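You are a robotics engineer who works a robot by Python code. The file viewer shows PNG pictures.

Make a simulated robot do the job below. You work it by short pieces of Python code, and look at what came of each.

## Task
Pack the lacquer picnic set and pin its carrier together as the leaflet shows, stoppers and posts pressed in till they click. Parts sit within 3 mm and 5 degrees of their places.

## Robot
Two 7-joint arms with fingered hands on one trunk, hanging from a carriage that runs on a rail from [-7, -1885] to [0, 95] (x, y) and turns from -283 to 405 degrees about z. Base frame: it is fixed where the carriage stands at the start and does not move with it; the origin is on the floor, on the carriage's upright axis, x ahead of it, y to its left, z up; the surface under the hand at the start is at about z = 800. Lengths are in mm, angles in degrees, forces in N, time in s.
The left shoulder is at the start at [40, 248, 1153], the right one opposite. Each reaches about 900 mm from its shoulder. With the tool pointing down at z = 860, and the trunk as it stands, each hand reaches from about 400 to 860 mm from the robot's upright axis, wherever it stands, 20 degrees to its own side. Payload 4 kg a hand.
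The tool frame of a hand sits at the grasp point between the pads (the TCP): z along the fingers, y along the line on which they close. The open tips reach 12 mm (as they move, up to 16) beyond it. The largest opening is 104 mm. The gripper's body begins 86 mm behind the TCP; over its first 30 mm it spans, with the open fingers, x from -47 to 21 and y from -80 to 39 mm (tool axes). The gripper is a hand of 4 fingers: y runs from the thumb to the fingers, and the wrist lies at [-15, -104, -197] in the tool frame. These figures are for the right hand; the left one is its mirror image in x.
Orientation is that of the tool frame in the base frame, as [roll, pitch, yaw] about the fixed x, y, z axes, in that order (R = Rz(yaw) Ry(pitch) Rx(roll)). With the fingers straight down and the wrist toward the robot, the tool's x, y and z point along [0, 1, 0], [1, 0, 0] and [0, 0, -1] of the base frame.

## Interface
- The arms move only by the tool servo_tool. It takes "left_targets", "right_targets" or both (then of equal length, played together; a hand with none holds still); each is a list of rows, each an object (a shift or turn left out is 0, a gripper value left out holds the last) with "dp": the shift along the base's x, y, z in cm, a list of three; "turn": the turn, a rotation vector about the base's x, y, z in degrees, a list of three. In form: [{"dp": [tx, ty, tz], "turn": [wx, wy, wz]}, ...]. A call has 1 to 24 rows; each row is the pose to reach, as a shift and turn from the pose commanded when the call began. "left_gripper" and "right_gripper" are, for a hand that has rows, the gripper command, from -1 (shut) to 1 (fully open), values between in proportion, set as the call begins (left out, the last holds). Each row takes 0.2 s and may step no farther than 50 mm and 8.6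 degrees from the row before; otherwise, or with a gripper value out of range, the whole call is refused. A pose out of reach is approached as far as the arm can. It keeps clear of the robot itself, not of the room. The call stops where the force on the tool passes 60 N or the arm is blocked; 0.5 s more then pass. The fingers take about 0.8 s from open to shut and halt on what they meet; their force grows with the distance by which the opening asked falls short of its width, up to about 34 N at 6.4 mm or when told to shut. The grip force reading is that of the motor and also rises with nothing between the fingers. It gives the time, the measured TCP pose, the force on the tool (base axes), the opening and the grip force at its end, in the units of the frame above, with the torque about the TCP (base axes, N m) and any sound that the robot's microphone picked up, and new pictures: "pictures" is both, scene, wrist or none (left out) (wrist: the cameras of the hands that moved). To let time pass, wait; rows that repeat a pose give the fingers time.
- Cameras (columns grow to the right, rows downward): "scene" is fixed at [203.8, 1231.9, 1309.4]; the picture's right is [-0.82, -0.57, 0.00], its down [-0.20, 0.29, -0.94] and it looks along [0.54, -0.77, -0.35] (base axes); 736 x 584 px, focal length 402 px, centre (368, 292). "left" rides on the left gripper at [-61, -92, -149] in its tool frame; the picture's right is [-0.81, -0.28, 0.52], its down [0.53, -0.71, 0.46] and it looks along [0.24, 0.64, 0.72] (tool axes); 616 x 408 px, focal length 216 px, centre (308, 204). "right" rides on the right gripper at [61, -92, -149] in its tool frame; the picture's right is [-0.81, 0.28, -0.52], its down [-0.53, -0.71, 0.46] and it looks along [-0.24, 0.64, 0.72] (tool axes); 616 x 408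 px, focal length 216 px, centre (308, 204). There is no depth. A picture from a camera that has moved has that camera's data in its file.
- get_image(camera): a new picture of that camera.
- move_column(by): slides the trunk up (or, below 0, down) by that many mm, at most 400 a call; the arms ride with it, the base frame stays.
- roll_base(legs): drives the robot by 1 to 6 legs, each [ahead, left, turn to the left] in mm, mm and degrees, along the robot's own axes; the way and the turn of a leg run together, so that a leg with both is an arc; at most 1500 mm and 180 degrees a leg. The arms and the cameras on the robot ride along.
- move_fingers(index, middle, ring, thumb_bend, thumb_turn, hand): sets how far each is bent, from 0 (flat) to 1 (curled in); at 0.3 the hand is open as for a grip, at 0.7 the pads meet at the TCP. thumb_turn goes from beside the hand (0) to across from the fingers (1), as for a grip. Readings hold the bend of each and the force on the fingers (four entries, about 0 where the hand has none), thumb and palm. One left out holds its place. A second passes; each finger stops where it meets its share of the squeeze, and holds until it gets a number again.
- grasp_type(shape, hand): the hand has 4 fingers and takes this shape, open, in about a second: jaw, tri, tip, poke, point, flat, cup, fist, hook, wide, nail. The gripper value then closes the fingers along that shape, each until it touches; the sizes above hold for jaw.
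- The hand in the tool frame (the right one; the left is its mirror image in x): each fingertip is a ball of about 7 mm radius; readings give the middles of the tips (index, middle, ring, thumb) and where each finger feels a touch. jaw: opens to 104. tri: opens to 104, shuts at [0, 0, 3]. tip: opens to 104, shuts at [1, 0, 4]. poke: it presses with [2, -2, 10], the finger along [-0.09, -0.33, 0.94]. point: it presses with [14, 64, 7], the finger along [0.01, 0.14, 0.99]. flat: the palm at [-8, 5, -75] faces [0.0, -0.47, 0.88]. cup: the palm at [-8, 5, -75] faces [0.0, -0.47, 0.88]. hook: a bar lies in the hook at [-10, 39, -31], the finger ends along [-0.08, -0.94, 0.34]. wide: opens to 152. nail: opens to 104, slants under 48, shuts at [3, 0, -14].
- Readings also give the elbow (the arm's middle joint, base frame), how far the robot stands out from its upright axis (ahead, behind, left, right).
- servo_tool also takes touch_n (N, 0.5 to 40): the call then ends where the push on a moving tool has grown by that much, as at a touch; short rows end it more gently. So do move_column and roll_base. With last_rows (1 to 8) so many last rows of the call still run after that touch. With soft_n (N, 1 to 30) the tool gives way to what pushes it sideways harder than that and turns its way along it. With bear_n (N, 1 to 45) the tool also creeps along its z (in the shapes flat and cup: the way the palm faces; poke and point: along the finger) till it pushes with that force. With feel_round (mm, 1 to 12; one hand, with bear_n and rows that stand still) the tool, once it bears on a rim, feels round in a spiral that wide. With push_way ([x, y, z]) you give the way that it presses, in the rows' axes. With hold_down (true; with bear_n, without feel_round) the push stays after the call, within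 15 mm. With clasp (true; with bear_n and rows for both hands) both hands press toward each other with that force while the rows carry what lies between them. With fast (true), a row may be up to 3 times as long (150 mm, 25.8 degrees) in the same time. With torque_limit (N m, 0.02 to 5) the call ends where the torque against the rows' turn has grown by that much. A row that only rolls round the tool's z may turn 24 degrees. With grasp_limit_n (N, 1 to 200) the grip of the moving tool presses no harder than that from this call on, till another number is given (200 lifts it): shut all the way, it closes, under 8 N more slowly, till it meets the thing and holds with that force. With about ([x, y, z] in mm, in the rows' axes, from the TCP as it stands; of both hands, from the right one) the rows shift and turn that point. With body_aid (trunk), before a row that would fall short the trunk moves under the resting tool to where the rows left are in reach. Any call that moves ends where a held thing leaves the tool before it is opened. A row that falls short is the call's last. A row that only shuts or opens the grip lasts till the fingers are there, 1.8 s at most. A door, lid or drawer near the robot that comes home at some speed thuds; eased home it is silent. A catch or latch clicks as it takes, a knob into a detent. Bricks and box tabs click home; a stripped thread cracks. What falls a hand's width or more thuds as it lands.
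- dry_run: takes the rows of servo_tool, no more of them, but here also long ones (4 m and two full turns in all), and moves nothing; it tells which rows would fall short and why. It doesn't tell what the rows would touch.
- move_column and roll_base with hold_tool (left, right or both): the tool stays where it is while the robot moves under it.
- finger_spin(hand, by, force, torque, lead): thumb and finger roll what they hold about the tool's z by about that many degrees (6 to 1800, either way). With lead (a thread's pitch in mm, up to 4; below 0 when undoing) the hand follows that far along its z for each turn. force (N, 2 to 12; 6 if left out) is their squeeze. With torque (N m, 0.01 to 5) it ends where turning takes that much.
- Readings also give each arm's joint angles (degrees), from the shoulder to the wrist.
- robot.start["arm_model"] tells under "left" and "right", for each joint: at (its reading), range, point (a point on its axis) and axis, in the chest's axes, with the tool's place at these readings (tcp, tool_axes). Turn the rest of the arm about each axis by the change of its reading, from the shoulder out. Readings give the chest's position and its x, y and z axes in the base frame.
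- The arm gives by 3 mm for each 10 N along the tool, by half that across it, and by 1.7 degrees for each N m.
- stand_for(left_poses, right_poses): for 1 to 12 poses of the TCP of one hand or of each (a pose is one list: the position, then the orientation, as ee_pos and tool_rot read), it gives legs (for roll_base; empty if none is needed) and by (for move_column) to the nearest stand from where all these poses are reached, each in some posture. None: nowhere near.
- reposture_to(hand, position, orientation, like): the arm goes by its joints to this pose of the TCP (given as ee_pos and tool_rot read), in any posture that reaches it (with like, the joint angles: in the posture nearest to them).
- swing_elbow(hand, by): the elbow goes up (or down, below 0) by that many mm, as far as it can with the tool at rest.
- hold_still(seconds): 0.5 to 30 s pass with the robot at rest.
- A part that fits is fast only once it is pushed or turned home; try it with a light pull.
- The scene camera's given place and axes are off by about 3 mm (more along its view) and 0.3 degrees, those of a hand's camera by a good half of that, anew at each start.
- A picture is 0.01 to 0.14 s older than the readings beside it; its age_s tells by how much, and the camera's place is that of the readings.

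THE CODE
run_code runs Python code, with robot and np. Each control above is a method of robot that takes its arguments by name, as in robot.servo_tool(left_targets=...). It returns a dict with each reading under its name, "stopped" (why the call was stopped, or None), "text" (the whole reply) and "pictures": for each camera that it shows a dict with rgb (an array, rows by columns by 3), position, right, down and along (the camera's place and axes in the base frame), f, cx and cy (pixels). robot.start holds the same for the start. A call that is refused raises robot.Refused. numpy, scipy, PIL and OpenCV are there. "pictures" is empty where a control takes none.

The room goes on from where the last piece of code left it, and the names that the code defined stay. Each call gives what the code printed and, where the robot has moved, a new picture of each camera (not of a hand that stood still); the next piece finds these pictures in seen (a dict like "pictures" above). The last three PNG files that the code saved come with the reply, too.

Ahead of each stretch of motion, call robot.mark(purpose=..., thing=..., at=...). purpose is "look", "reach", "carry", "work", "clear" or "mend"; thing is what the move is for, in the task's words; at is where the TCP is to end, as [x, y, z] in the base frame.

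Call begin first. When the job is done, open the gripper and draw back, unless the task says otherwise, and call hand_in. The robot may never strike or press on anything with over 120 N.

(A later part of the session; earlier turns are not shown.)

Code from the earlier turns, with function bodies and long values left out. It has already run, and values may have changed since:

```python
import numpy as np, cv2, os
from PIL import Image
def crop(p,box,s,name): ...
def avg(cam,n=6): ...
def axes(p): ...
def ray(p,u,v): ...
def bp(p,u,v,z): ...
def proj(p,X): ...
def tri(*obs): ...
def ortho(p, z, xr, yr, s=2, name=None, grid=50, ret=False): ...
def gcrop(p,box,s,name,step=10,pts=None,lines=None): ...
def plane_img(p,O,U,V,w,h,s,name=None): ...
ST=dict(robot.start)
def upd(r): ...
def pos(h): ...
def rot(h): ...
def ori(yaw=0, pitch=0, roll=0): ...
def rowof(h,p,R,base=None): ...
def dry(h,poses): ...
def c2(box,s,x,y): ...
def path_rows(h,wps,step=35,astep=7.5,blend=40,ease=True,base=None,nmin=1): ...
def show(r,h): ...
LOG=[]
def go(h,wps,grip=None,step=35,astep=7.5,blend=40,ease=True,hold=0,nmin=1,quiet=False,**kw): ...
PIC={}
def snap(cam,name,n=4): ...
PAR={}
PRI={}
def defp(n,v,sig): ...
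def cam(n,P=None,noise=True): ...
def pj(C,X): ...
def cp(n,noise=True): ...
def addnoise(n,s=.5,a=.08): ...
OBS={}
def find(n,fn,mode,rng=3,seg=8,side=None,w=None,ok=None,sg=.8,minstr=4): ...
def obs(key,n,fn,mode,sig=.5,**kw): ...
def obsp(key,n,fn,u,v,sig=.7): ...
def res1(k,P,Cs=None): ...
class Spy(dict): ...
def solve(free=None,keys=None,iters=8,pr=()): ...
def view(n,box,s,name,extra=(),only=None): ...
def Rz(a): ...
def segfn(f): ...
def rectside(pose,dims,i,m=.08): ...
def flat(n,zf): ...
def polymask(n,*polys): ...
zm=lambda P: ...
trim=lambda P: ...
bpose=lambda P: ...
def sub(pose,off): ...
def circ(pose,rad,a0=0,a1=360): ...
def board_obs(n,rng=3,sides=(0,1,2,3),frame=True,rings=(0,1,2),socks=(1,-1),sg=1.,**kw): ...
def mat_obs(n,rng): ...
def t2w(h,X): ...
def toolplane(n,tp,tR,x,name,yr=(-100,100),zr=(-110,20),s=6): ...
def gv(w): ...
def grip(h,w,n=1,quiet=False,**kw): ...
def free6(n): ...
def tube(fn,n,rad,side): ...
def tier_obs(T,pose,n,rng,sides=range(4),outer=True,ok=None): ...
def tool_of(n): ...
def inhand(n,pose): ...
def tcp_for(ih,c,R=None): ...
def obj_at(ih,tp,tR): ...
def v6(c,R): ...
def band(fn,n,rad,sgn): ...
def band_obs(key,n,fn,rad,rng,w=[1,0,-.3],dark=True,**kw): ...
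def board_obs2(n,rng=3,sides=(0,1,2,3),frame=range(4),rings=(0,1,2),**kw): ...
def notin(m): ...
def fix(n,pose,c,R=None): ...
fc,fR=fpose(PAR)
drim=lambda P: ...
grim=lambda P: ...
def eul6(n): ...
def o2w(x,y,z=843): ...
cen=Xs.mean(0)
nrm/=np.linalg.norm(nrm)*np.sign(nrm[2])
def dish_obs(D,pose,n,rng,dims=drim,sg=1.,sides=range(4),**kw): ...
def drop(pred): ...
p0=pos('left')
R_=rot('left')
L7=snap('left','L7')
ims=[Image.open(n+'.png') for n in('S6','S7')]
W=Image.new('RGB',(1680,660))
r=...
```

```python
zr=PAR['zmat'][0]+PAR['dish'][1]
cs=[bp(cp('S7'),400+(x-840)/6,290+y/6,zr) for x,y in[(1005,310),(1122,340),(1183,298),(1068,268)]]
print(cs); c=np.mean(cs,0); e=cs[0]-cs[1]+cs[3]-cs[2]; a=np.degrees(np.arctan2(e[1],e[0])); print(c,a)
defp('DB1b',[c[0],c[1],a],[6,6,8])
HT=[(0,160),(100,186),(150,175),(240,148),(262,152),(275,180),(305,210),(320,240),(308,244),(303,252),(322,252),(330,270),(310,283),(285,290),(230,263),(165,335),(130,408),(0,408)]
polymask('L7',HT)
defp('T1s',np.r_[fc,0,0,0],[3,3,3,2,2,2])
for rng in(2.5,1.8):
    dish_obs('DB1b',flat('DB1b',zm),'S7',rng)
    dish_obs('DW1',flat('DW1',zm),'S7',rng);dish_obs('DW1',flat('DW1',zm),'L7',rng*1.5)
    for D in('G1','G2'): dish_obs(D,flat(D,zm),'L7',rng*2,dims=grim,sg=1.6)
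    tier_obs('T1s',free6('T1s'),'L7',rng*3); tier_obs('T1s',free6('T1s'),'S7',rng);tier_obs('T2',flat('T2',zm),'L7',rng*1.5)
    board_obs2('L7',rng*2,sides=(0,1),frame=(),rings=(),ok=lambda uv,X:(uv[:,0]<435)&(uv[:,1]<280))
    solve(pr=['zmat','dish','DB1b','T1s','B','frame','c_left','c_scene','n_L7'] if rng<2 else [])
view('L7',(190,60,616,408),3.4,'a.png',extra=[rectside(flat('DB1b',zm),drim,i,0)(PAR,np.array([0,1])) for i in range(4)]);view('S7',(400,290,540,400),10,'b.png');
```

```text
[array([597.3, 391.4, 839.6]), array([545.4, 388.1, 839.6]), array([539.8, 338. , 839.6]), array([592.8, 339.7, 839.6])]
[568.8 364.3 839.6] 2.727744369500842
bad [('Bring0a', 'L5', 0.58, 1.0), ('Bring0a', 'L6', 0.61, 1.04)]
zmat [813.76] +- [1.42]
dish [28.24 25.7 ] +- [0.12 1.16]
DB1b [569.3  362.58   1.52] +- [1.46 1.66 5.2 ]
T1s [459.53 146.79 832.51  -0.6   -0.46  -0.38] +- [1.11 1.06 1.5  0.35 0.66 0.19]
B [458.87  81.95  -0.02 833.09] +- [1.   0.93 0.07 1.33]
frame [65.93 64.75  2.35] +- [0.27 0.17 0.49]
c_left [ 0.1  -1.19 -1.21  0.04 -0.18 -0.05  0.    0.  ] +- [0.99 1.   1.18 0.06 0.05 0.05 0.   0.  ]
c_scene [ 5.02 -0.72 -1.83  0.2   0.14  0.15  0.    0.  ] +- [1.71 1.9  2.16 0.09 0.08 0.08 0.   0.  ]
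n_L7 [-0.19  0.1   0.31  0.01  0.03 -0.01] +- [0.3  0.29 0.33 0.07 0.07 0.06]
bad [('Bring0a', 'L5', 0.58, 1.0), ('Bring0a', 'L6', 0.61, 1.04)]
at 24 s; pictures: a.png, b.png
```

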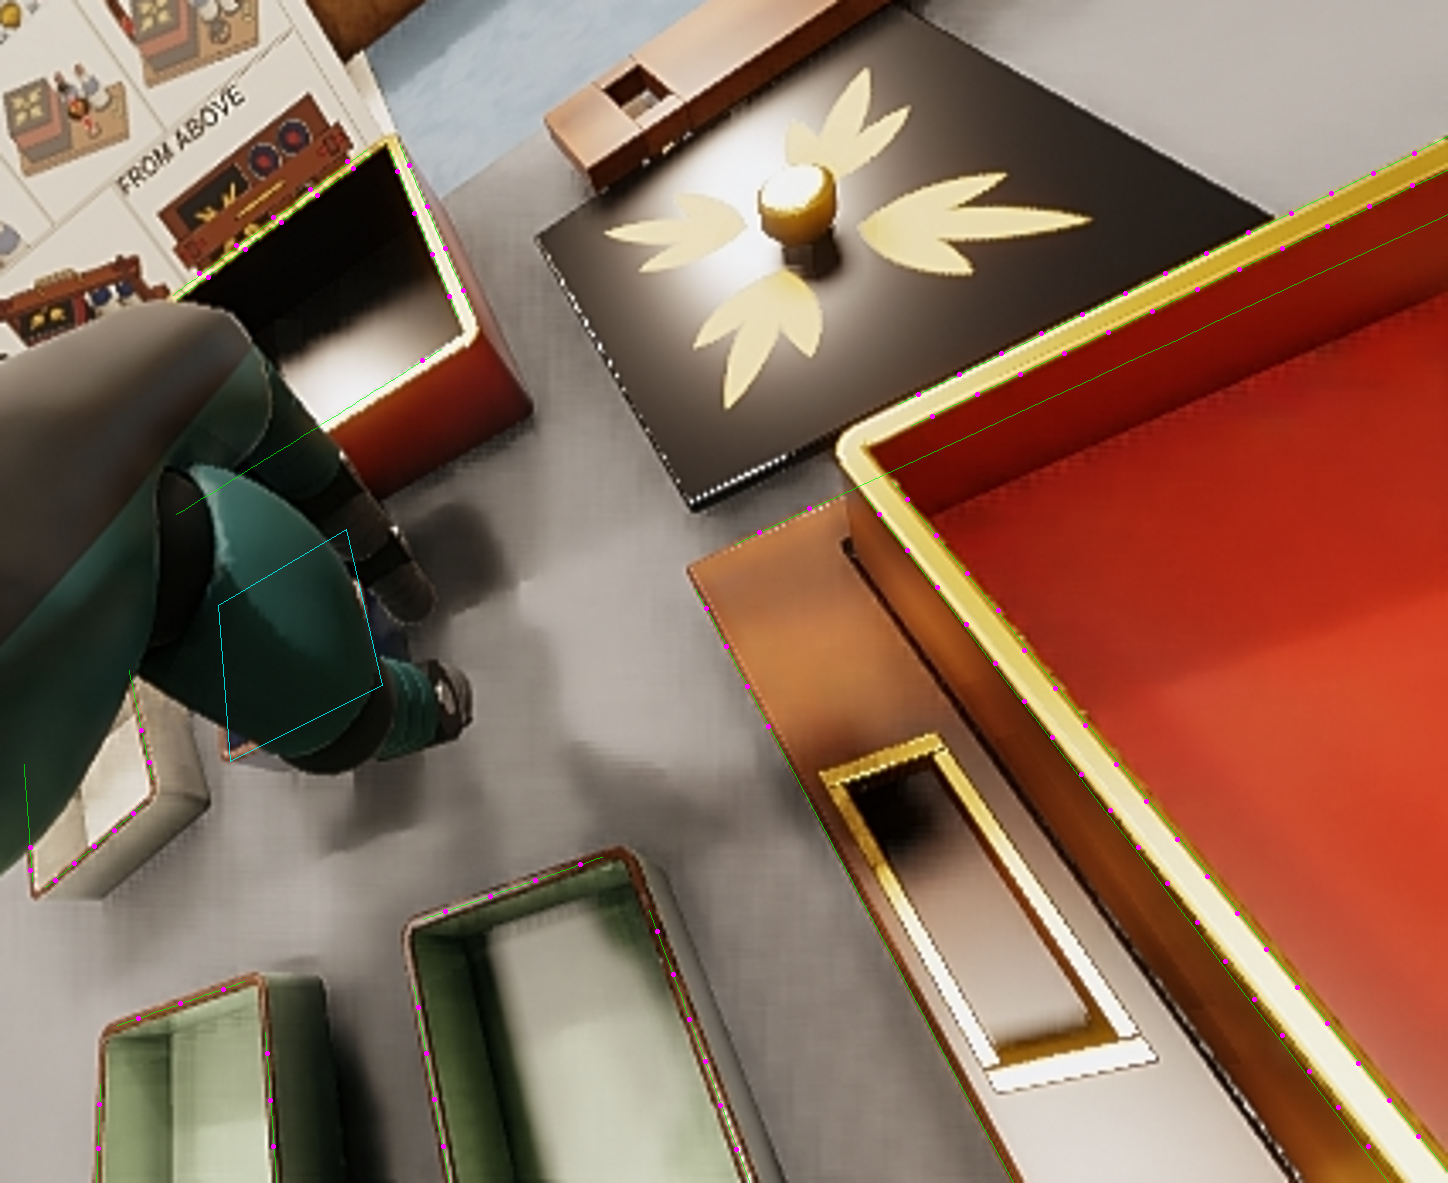

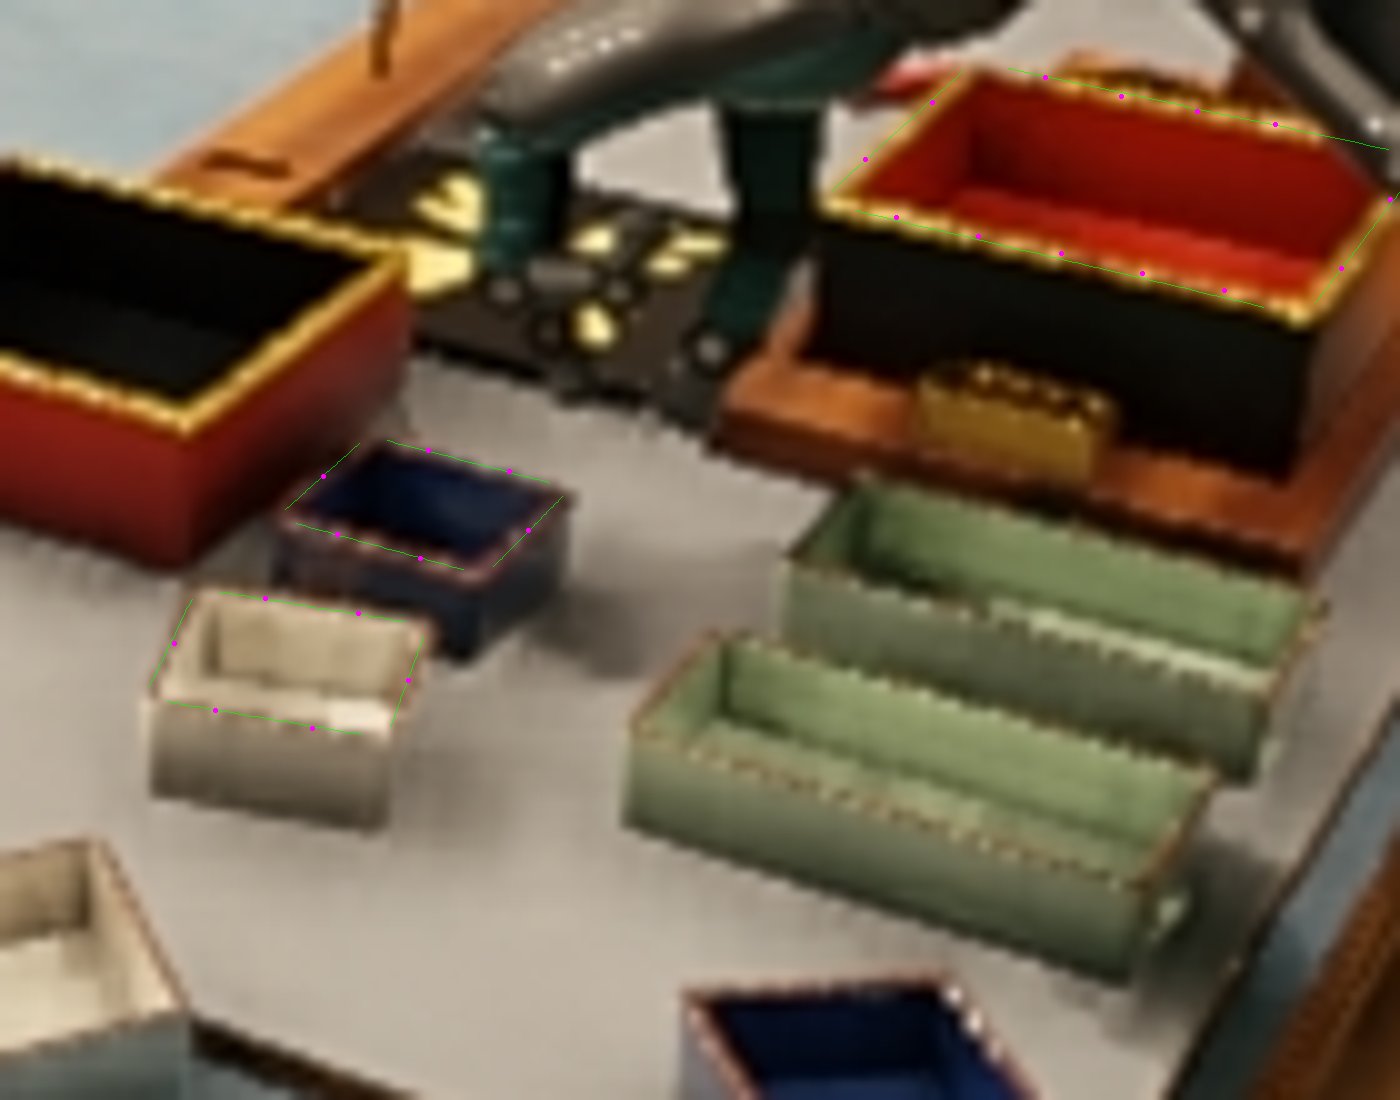

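```python
robot.mark(purpose='reach',thing='blue dish',at=[569,363,835])
r=go('left',[((569,363,858),ori(-5))],step=25)
L8=snap('left','L8');S8=snap('scene','S8')
ortho(cp('L8'),zr,(520,620),(310,410),10,'a.png',grid=10)
```

```text
left pos [569.4 361.9 858.7] rot [-0.2 -0.1 -5.4] F [-0.4, -0.2, -0.4] T [0.04, 0.0, 0.0] w 8.7 ff [0.0, 0.0, 0.0, 0.0, 0.1, 0.0] stop None t 25.3
at 25 s; pictures: scene, left, a.png
```

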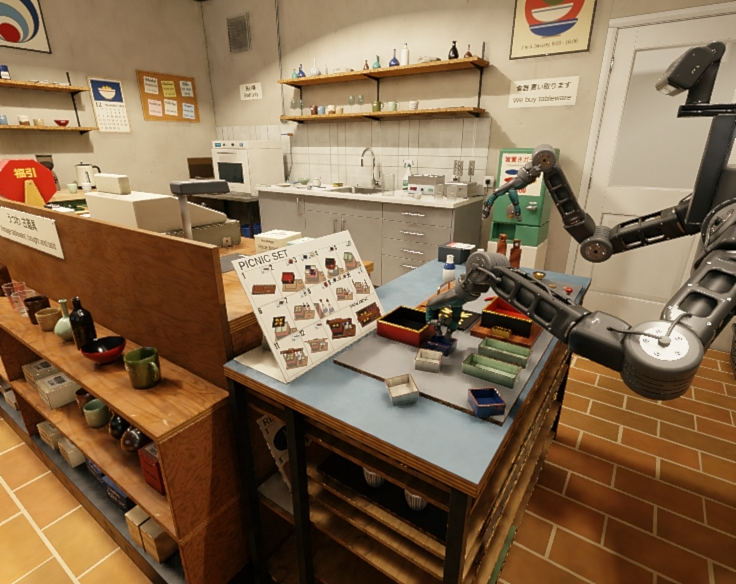

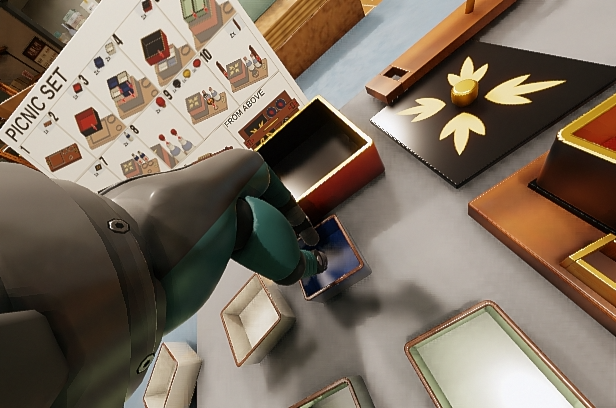

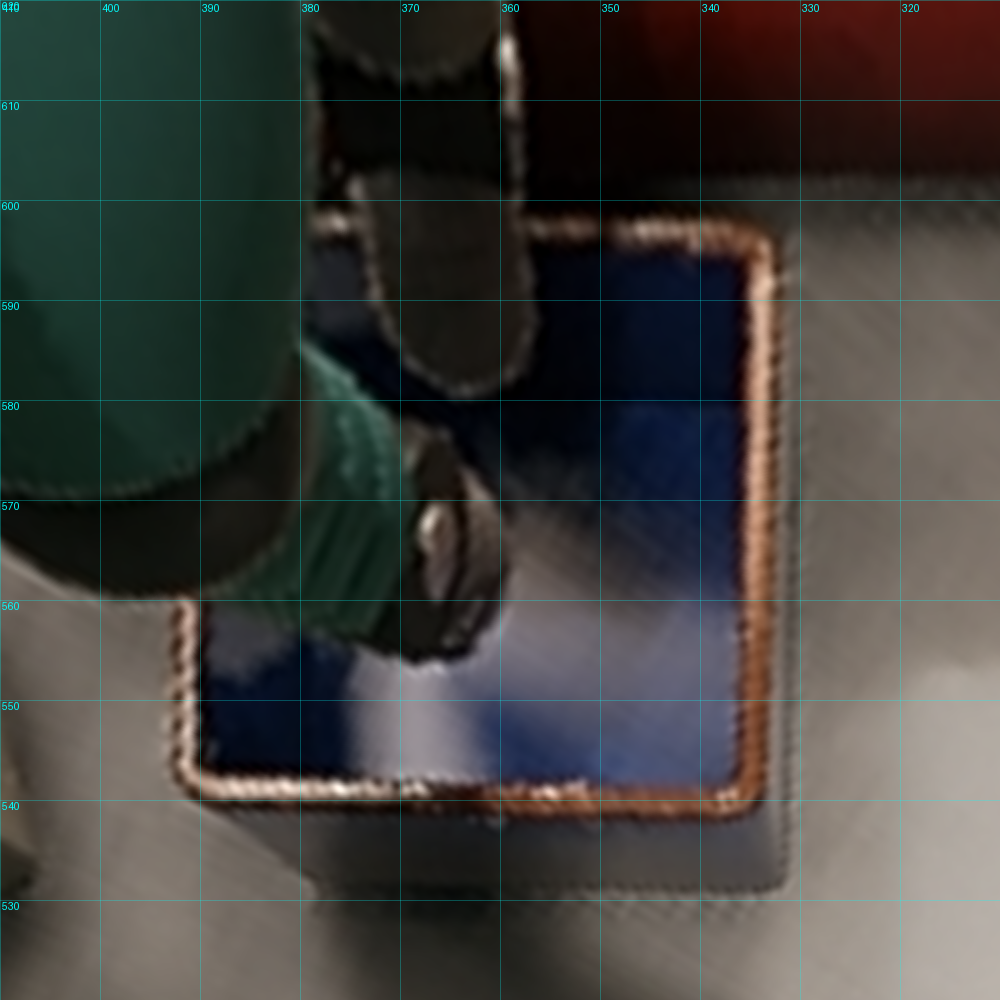

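```python
polymask('L8',HT); PAR['DB1b'][:]=[569,362.7,-1.3];PRI['DB1b'][0][:]=PAR['DB1b']
dish_obs('DB1b',flat('DB1b',zm),'L8',2.5,sg=1.2);dish_obs('DW1',flat('DW1',zm),'L8',2.5,sg=1.2);dish_obs('G1',flat('G1',zm),'L8',3,dims=grim,sg=1.6)
solve(pr=['DB1b','DW1','dish','n_L8'])
c=PAR['DB1b']
r=go('left',[((c[0],c[1],835.5),ori(c[2]))],step=12)
r=grip('left',23,2)
```

```text
DB1b [569.18 363.07  -1.33] +- [0.99 0.95 0.49]
DW1 [560.7  456.16  15.48] +- [0.98 0.94 0.25]
dish [28.38 25.64] +- [0.09 1.15]
n_L8 [ 0.11  0.21  0.73 -0.01  0.06 -0.02] +- [0.26 0.26 0.34 0.08 0.08 0.06]
bad [('Bring0a', 'L5', 0.58, 1.0), ('Bring0a', 'L6', 0.61, 1.05), ('G1r3', 'L8', -0.2, 1.2)]
left pos [569.5 364.4 835.4] rot [ 0.3  0.2 -1.2] F [0.2, 0.4, 0.6] T [0.0, 0.02, 0.02] w 8.7 ff [0.0, 0.0, 0.0, 0.0, 0.0, 0.0] stop None t 26.3
left pos [569.1 365.7 836.4] rot [ 0.3  0.1 -1.2] F [-0.7, -0.3, 4.9] T [-0.01, 0.01, -0.01] w 23.2 ff [6.9, 0.1, 0.1, 0.1, 6.7, 0.0] stop None t 27.6
   > left_mean force: [0.27, -0.14, 1.92]
   > left_touch: [[-1.6, 26.8, -2.2], -, -, [0.5, -26.8, -2.0]]
   > right_mean force: [0.08, -0.05, -0.07]
   tips [[-1.0, 14.9, 3.0], [7.7, -3.4, -47.5], [23.9, -7.2, -55.5], [-0.5, -16.6, 1.6]] gf 0.0
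at 28 s; pictures: scene, left
```

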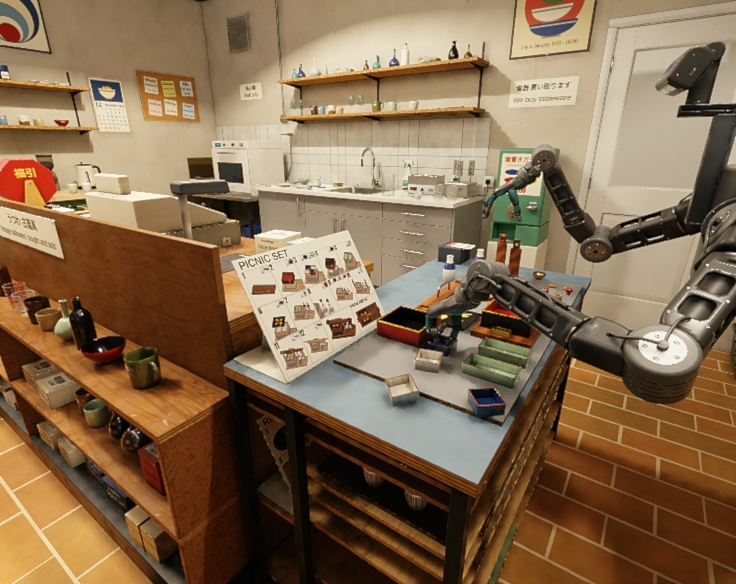

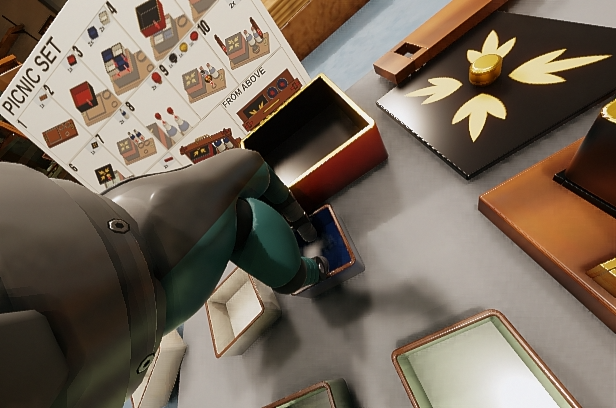

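```python
robot.mark(purpose='carry',thing='blue dish',at=[490,177,870])
r=go('left',[(pos('left')+[0,0,30],rot('left'))],step=10,hold=1); print(r['left_fingertips'])
L9=snap('left','L9');S9=snap('scene','S9')
crop(L9,(260,170,400,320),7,'a.png');crop(S9,(410,290,490,370),12,'b.png')
```

```text
left pos [568.8 366.2 865. ] rot [ 0.3  0.2 -1.2] F [-0.2, 0.8, -0.3] T [-0.03, 0.02, 0.02] w 24.3 ff [6.5, 0.0, 0.1, 0.1, 6.5, 0.0] stop None t 29.0
   > left_touch: [[-3.1, 26.9, 5.6], -, -, [-2.9, -27.8, 4.6]]
[[0.3, 18.5, 3.4], [7.7, -3.4, -47.5], [23.9, -7.2, -55.5], [0.2, -20.3, 2.8]]
at 29 s; pictures: scene, left, a.png, b.png
```

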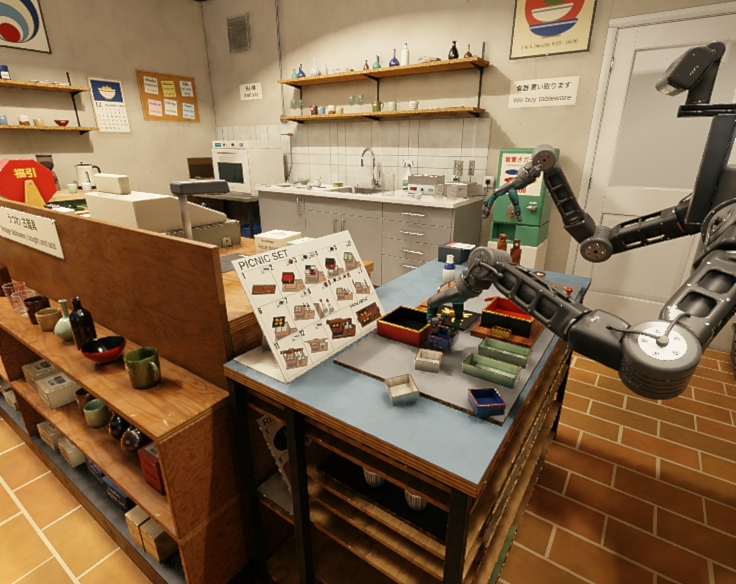

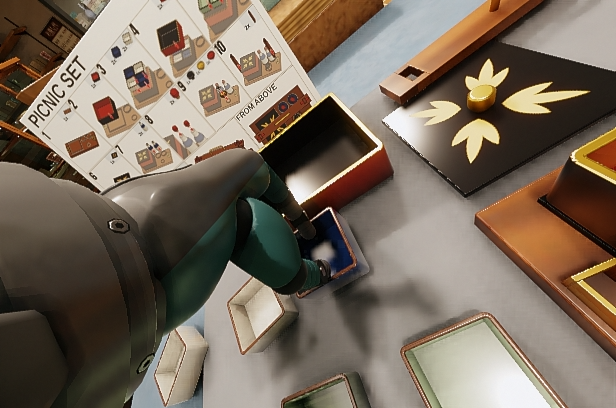

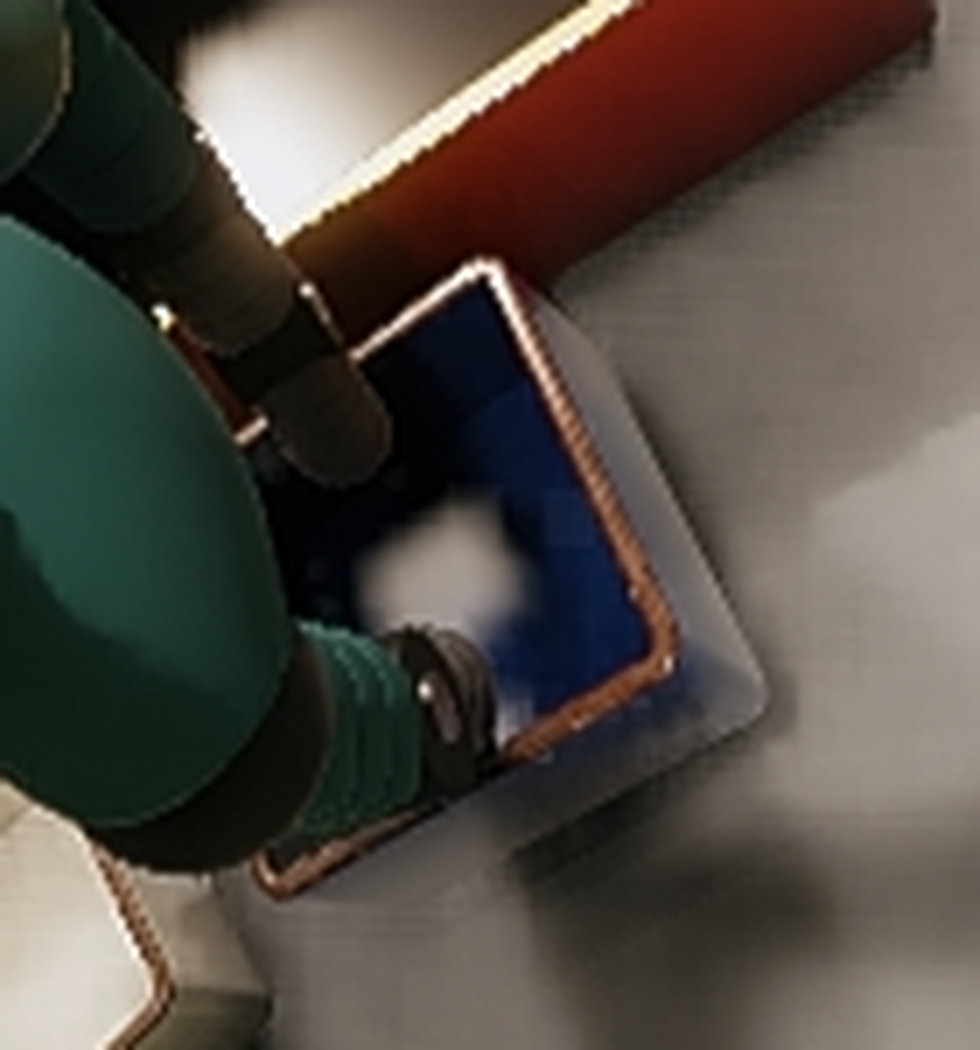

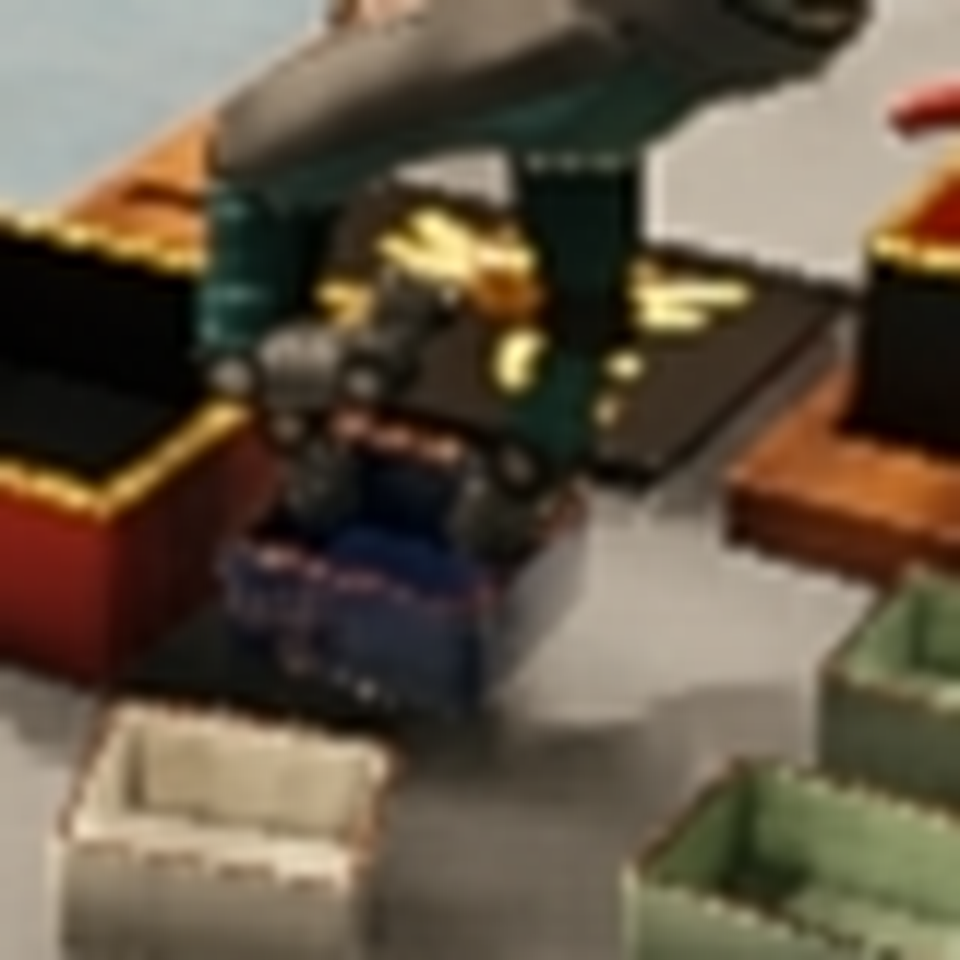

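```python
robot.mark(purpose='mend',thing='blue dish',at=[569,366,844])
p0=pos('left');R_=rot('left')
r=go('left',[(p0-[0,0,22],R_)],step=5,touch_n=1.5); print(r['left_fingertips'])
r=grip('left',12,1)
L10=snap('left','L10');S10=snap('scene','S10')
ortho(cp('L10'),zr,(520,620),(310,410),10,'a.png',grid=10)
```

```text
left pos [569.2 363.6 843.4] rot [ 0.3  0.2 -1.2] F [0.5, 0.4, 0.8] T [-0.03, -0.03, 0.0] w 19.6 ff [6.7, 0.0, 0.0, 0.0, 6.5, 0.1] stop stopped in row 6 (left hand): the force on the tool changed by as much as was asked; the commanded pose now lies on the row's line, as far along as the tool got t 31.1
   > left_touch: [[-1.9, 26.1, 6.5], -, -, [-3.1, -27.0, 6.2]]
[[0.3, 19.7, 5.3], [7.7, -3.4, -47.5], [23.9, -7.2, -55.5], [0.0, -18.8, 3.4]]
left pos [569.2 363.7 843.3] rot [ 0.3  0.2 -1.2] F [-0.7, -0.8, -1.1] T [-0.04, -0.02, 0.01] w 9.8 ff [0.0, 0.1, 0.1, 0.0, 0.0, 0.0] stop stopped in row 1 (left hand): the held thing left the tool; the commanded pose is now the measured one t 32.1
   > left_mean force: [-0.31, -0.14, 0.05]
   > right_mean force: [0.03, 0.07, 0.01]
   tips [[-1.9, 3.3, 0.8], [8.2, -4.2, -49.9], [25.1, -6.7, -57.9], [1.5, -5.5, 0.3]] gf 33.8
at 32 s; pictures: scene, left, a.png
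```

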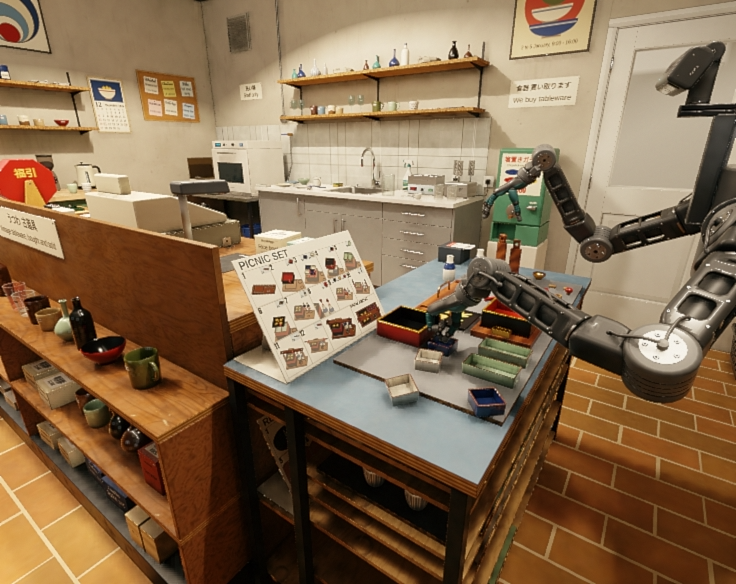

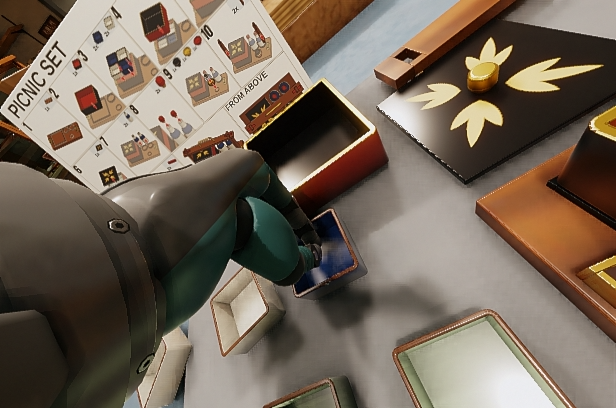

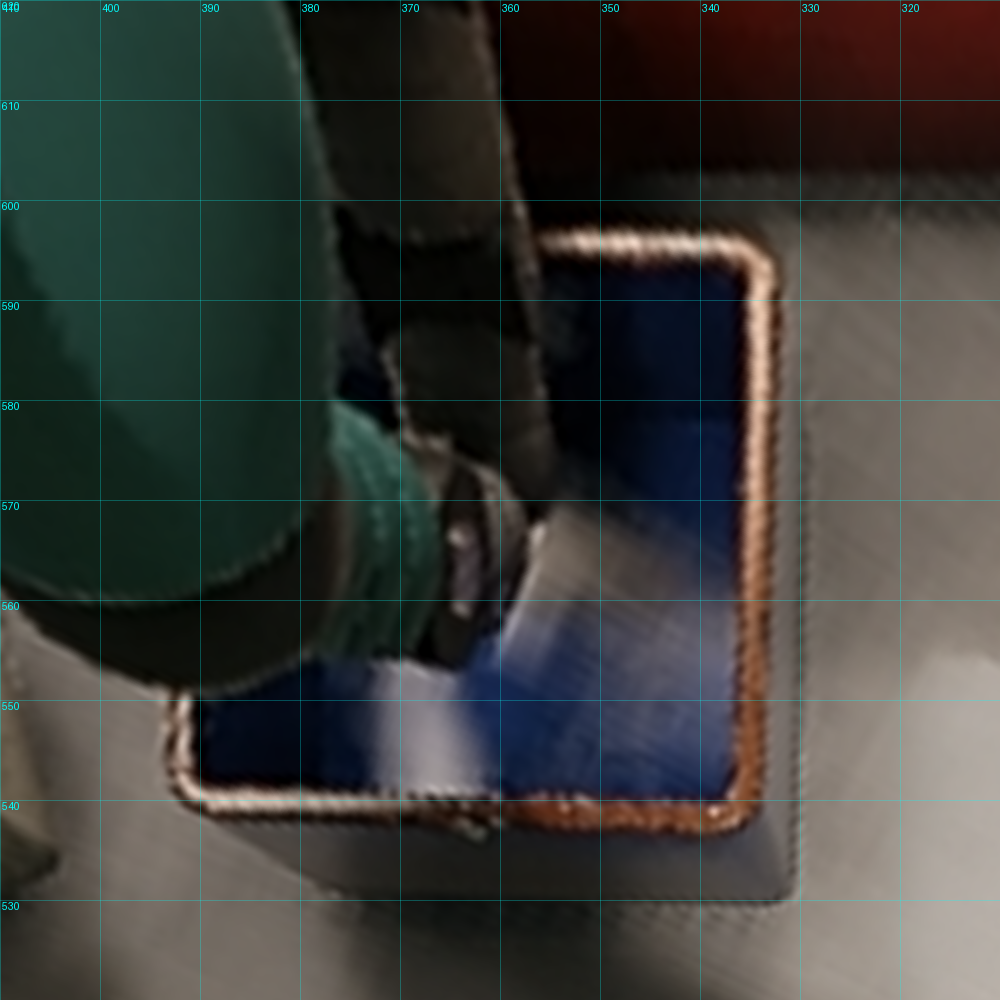

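```python
robot.mark(purpose='mend',thing='blue dish',at=[539.5,364,835])
r=go('left',[((565,363.7,860),ori(-1.5)),((539.5,364.2,860),ori(-1.5)),((539.5,364.2,835),ori(-1.5))],grip=gv(20),step=12,blend=10)
print(r['left_fingertips'])
r=grip('left',0,1,grasp_limit_n=24)
robot.mark(purpose='carry',thing='blue dish',at=[462,177,868])
r=go('left',[(pos('left')+[0,0,30],rot('left'))],step=10,hold=1); print(r['left_fingertips'])
L11=snap('left','L11');S11=snap('scene','S11')
crop(L11,(260,150,400,300),7,'a.png');crop(S11,(410,290,490,370),12,'b.png')
```

```text
left pos [540.1 365.8 834.3] rot [-0.  -0.2 -1.6] F [-0.4, 0.4, 0.7] T [-0.02, 0.0, 0.0] w 19.0 ff [0.1, 0.0, 0.0, 0.0, 0.0, 0.0] stop None t 33.9
[[-1.2, 17.1, 3.7], [8.7, -3.8, -46.4], [25.3, -6.1, -54.5], [0.2, -17.9, 2.9]]
left pos [540.2 365.9 834.7] rot [-0.  -0.3 -1.6] F [0.2, 0.3, 1.0] T [-0.06, -0.04, 0.04] w 0.1 ff [22.9, 0.0, 0.1, 0.1, 22.9, 0.0] stop None t 35.6
   > left_mean force: [-0.08, 0.31, 0.29]
   > left_touch: [[-1.6, 2.2, 3.3], -, -, [-0.3, -1.0, 1.4]]
   > right_mean force: [-0.18, 0.01, -0.05]
   tips [[-1.7, 5.5, 3.9], [9.0, -3.8, -53.3], [25.4, -7.0, -60.8], [-0.3, -6.2, 1.9]] gf 24.6
left pos [538.7 365.  866. ] rot [-0.1 -0.1 -1.7] F [-0.6, 0.4, -0.2] T [0.0, 0.01, 0.01] w 0.1 ff [23.2, 0.0, 0.0, 0.0, 23.2, 0.0] stop None t 36.9
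   > left_touch: [[-1.0, 2.7, 2.9], -, -, [-0.1, 0.6, 3.4]]
[[-1.7, 5.5, 3.9], [9.1, -3.1, -56.6], [24.3, -3.2, -66.5], [1.3, -4.7, 2.2]]
at 37 s; pictures: scene, left, a.png, b.png
```

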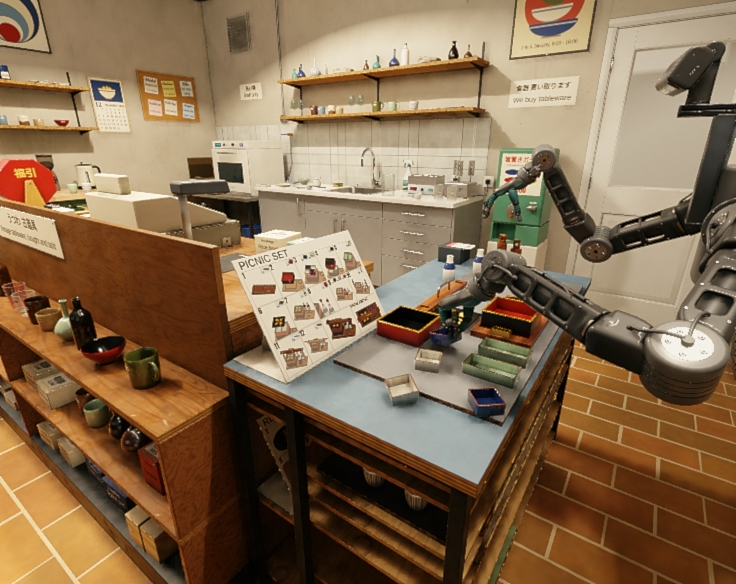

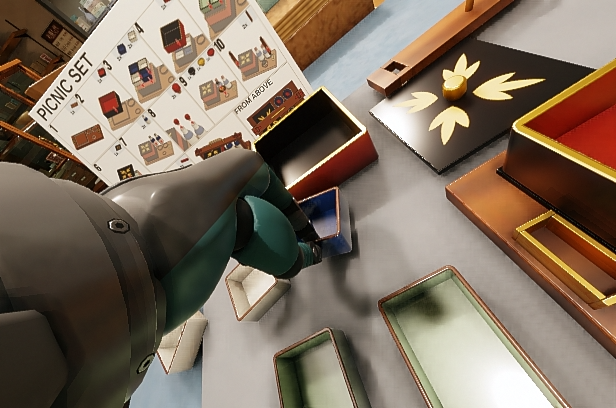

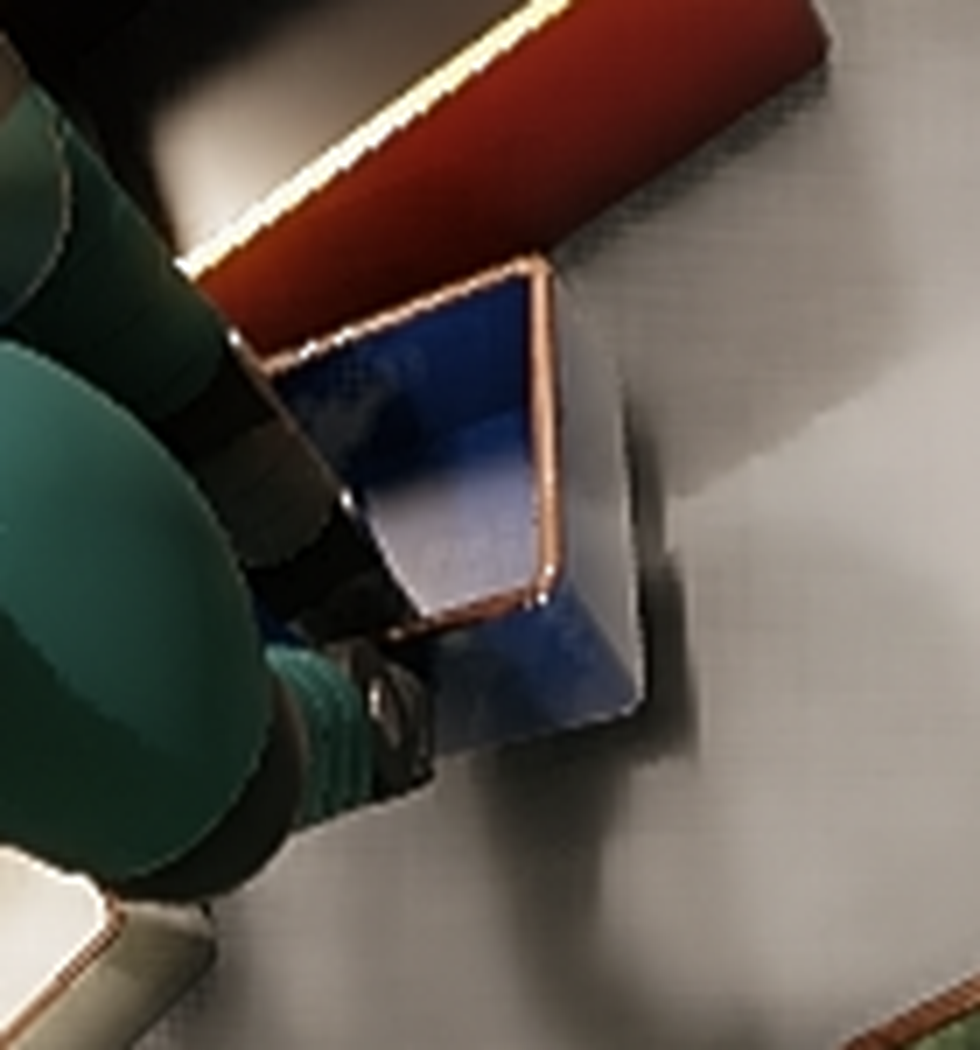

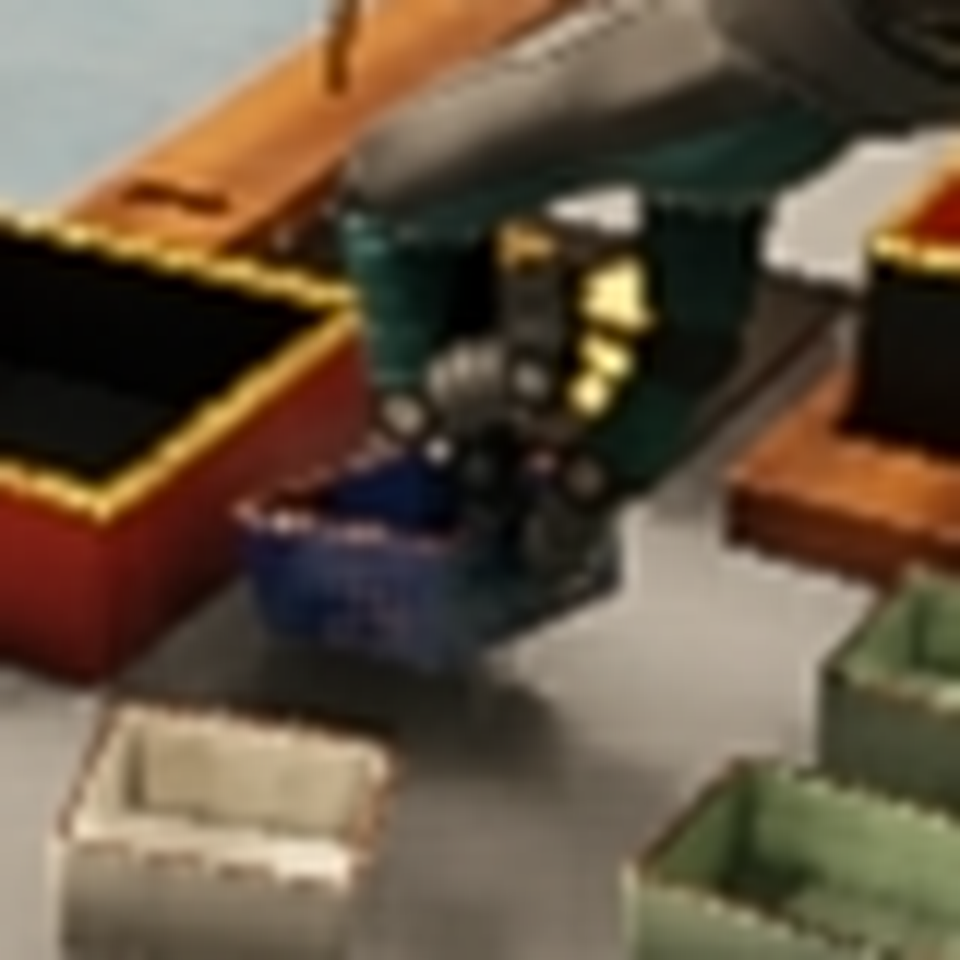

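```python
def dish_init(D,h,wall=(-1,0),dims=None):
    # guess from the line between the pinching tips
    tips=np.array(ST[h+'_fingertips']); return tips
def bottom_obs(D,pose,n,rng,sides,hx,**kw):
    for i in sides: obs(f'{D}b{i}',n,rectside(pose,lambda P:(hx(P)[0]+P['dwall'][0],hx(P)[1]+P['dwall'][0],P['dwall'][1]),i,.15),'edge',rng=rng,minstr=3,sig=.7,**kw)
defp('dwall',[1.2,0],[.6,1.5])
def wire(pose,dims,bot=True):
    L=[rectside(pose,dims,i,0)(PAR,np.array([0,1.])) for i in range(4)]
    if bot: L+=[rectside(pose,lambda P:(dims(P)[0]+1.2,dims(P)[1]+1.2,0),i,0)(PAR,np.array([0,1.])) for i in range(4)]
    return L
def corner(pose,dims,sx,sy,top=True):
    def f(P):
        c,R=pose(P); hx,hy,z=dims(P); e=-.6 if top else .4
        return c+R@np.array([sx*(hx+e),sy*(hy+e),z if top else 0])
    return f
# static dish for the bottom-edge calibration
bottom_obs('DB1b',flat('DB1b',zm),'L8',2.5,(2,3),drim);bottom_obs('DW1',flat('DW1',zm),'L8',2.5,(2,3),drim);bottom_obs('DW1',flat('DW1',zm),'L7',2.5,(2,3),drim)
solve(pr=['dwall','dish','zmat'])
defp('H2',[563,357,838,0,10,-17],[15,15,15,15,15,15]); po=eul6('H2')
obsp('H2c1','L11',corner(po,drim,1,-1),260+538/7,150+262/7,1);obsp('H2c2','L11',corner(po,drim,-1,-1),260+546/7,150+594/7,1);obsp('H2c3','L11',corner(po,drim,-1,-1,False),260+640/7,150+708/7,1)
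obsp('H2c4','S11',corner(po,drim,1,1),410+242/12,290+515/12,1);obsp('H2c5','S11',corner(po,drim,1,1,False),410+270/12,290+632/12,1.5)
loc=lambda *ns:(lambda n:n in ns or n[:2]=='n_' and n[2:] in ns)
solve(free=loc('H2'),pr=['H2'],iters=15)
polymask('L11',[(0,160),(100,186),(150,175),(240,148),(262,152),(275,175),(300,200),(320,238),(322,262),(290,280),(230,263),(165,335),(130,408),(0,408)])
for rng in(3,2):
    dish_obs('H2',po,'L11',rng,sg=1.2,seg=6) if False else dish_obs('H2',po,'L11',rng,sg=1.2)
    dish_obs('H2',po,'S11',rng*.7,sides=(0,1)); bottom_obs('H2',po,'L11',rng,(2,3),drim);bottom_obs('H2',po,'S11',rng*.7,(1,2),drim)
    for D,dm in(('G1',grim),('G2',grim),('DW1',drim)): dish_obs(D,flat(D,zm),'L11',3,dims=dm,sg=1.4)
    tier_obs('T1s',free6('T1s'),'L11',rng*1.5)
    solve(pr=['H2','n_L11','T1s'])
view('L11',(260,150,400,300),7,'a.png',extra=wire(po,drim));view('S11',(410,290,490,370),12,'b.png',extra=wire(po,drim));
```

```text
dwall [0.81 0.73] +- [0.33 1.03]
dish [28.37 25.19] +- [0.09 0.96]
zmat [814.01] +- [1.35]
bad [('Bring0a', 'L5', 0.58, 1.0), ('Bring0a', 'L6', 0.61, 1.05), ('G1r3', 'L8', -0.22, 1.2), ('DB1bb2', 'L8', -0.37, 1.27)]
H2 [560.29 357.04 839.23   2.47  12.52 -18.04] +- [1.97 1.13 2.12 2.14 1.7  1.3 ]
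bad []
H2 [560.36 357.86 839.45   3.39  12.25 -17.33] +- [1.22 1.02 1.48 0.75 0.62 0.63]
n_L11 [ 0.11  0.35 -0.52  0.02 -0.05 -0.02] +- [0.24 0.23 0.28 0.07 0.08 0.05]
T1s [458.84 147.18 833.38  -0.55  -0.4   -0.42] +- [1.05 1.02 1.36 0.31 0.51 0.17]
bad [('Bring0a', 'L5', 0.58, 0.99), ('Bring0a', 'L6', 0.61, 1.04), ('G1r1', 'L8', 1.77, 1.79), ('G1r3', 'L8', -0.33, 1.46), ('DB1bb2', 'L8', -0.36, 1.27), ('G1r1', 'L11', -0.45, 0.88)]
H2 [560.39 357.87 839.44   3.43  12.26 -17.38] +- [1.23 1.02 1.49 0.75 0.62 0.63]
n_L11 [ 0.12  0.35 -0.53  0.03 -0.05 -0.02] +- [0.24 0.23 0.28 0.07 0.08 0.05]
T1s [458.78 147.23 833.45  -0.54  -0.33  -0.43] +- [1.05 1.02 1.36 0.31 0.5  0.17]
bad [('Bring0a', 'L5', 0.58, 0.99), ('Bring0a', 'L6', 0.61, 1.04), ('G1r1', 'L8', 1.8, 1.82), ('G1r3', 'L8', -0.33, 1.46), ('DB1bb2', 'L8', -0.36, 1.27), ('G1r1', 'L11', -0.47, 0.89)]
at 37 s; pictures: a.png, b.png
```

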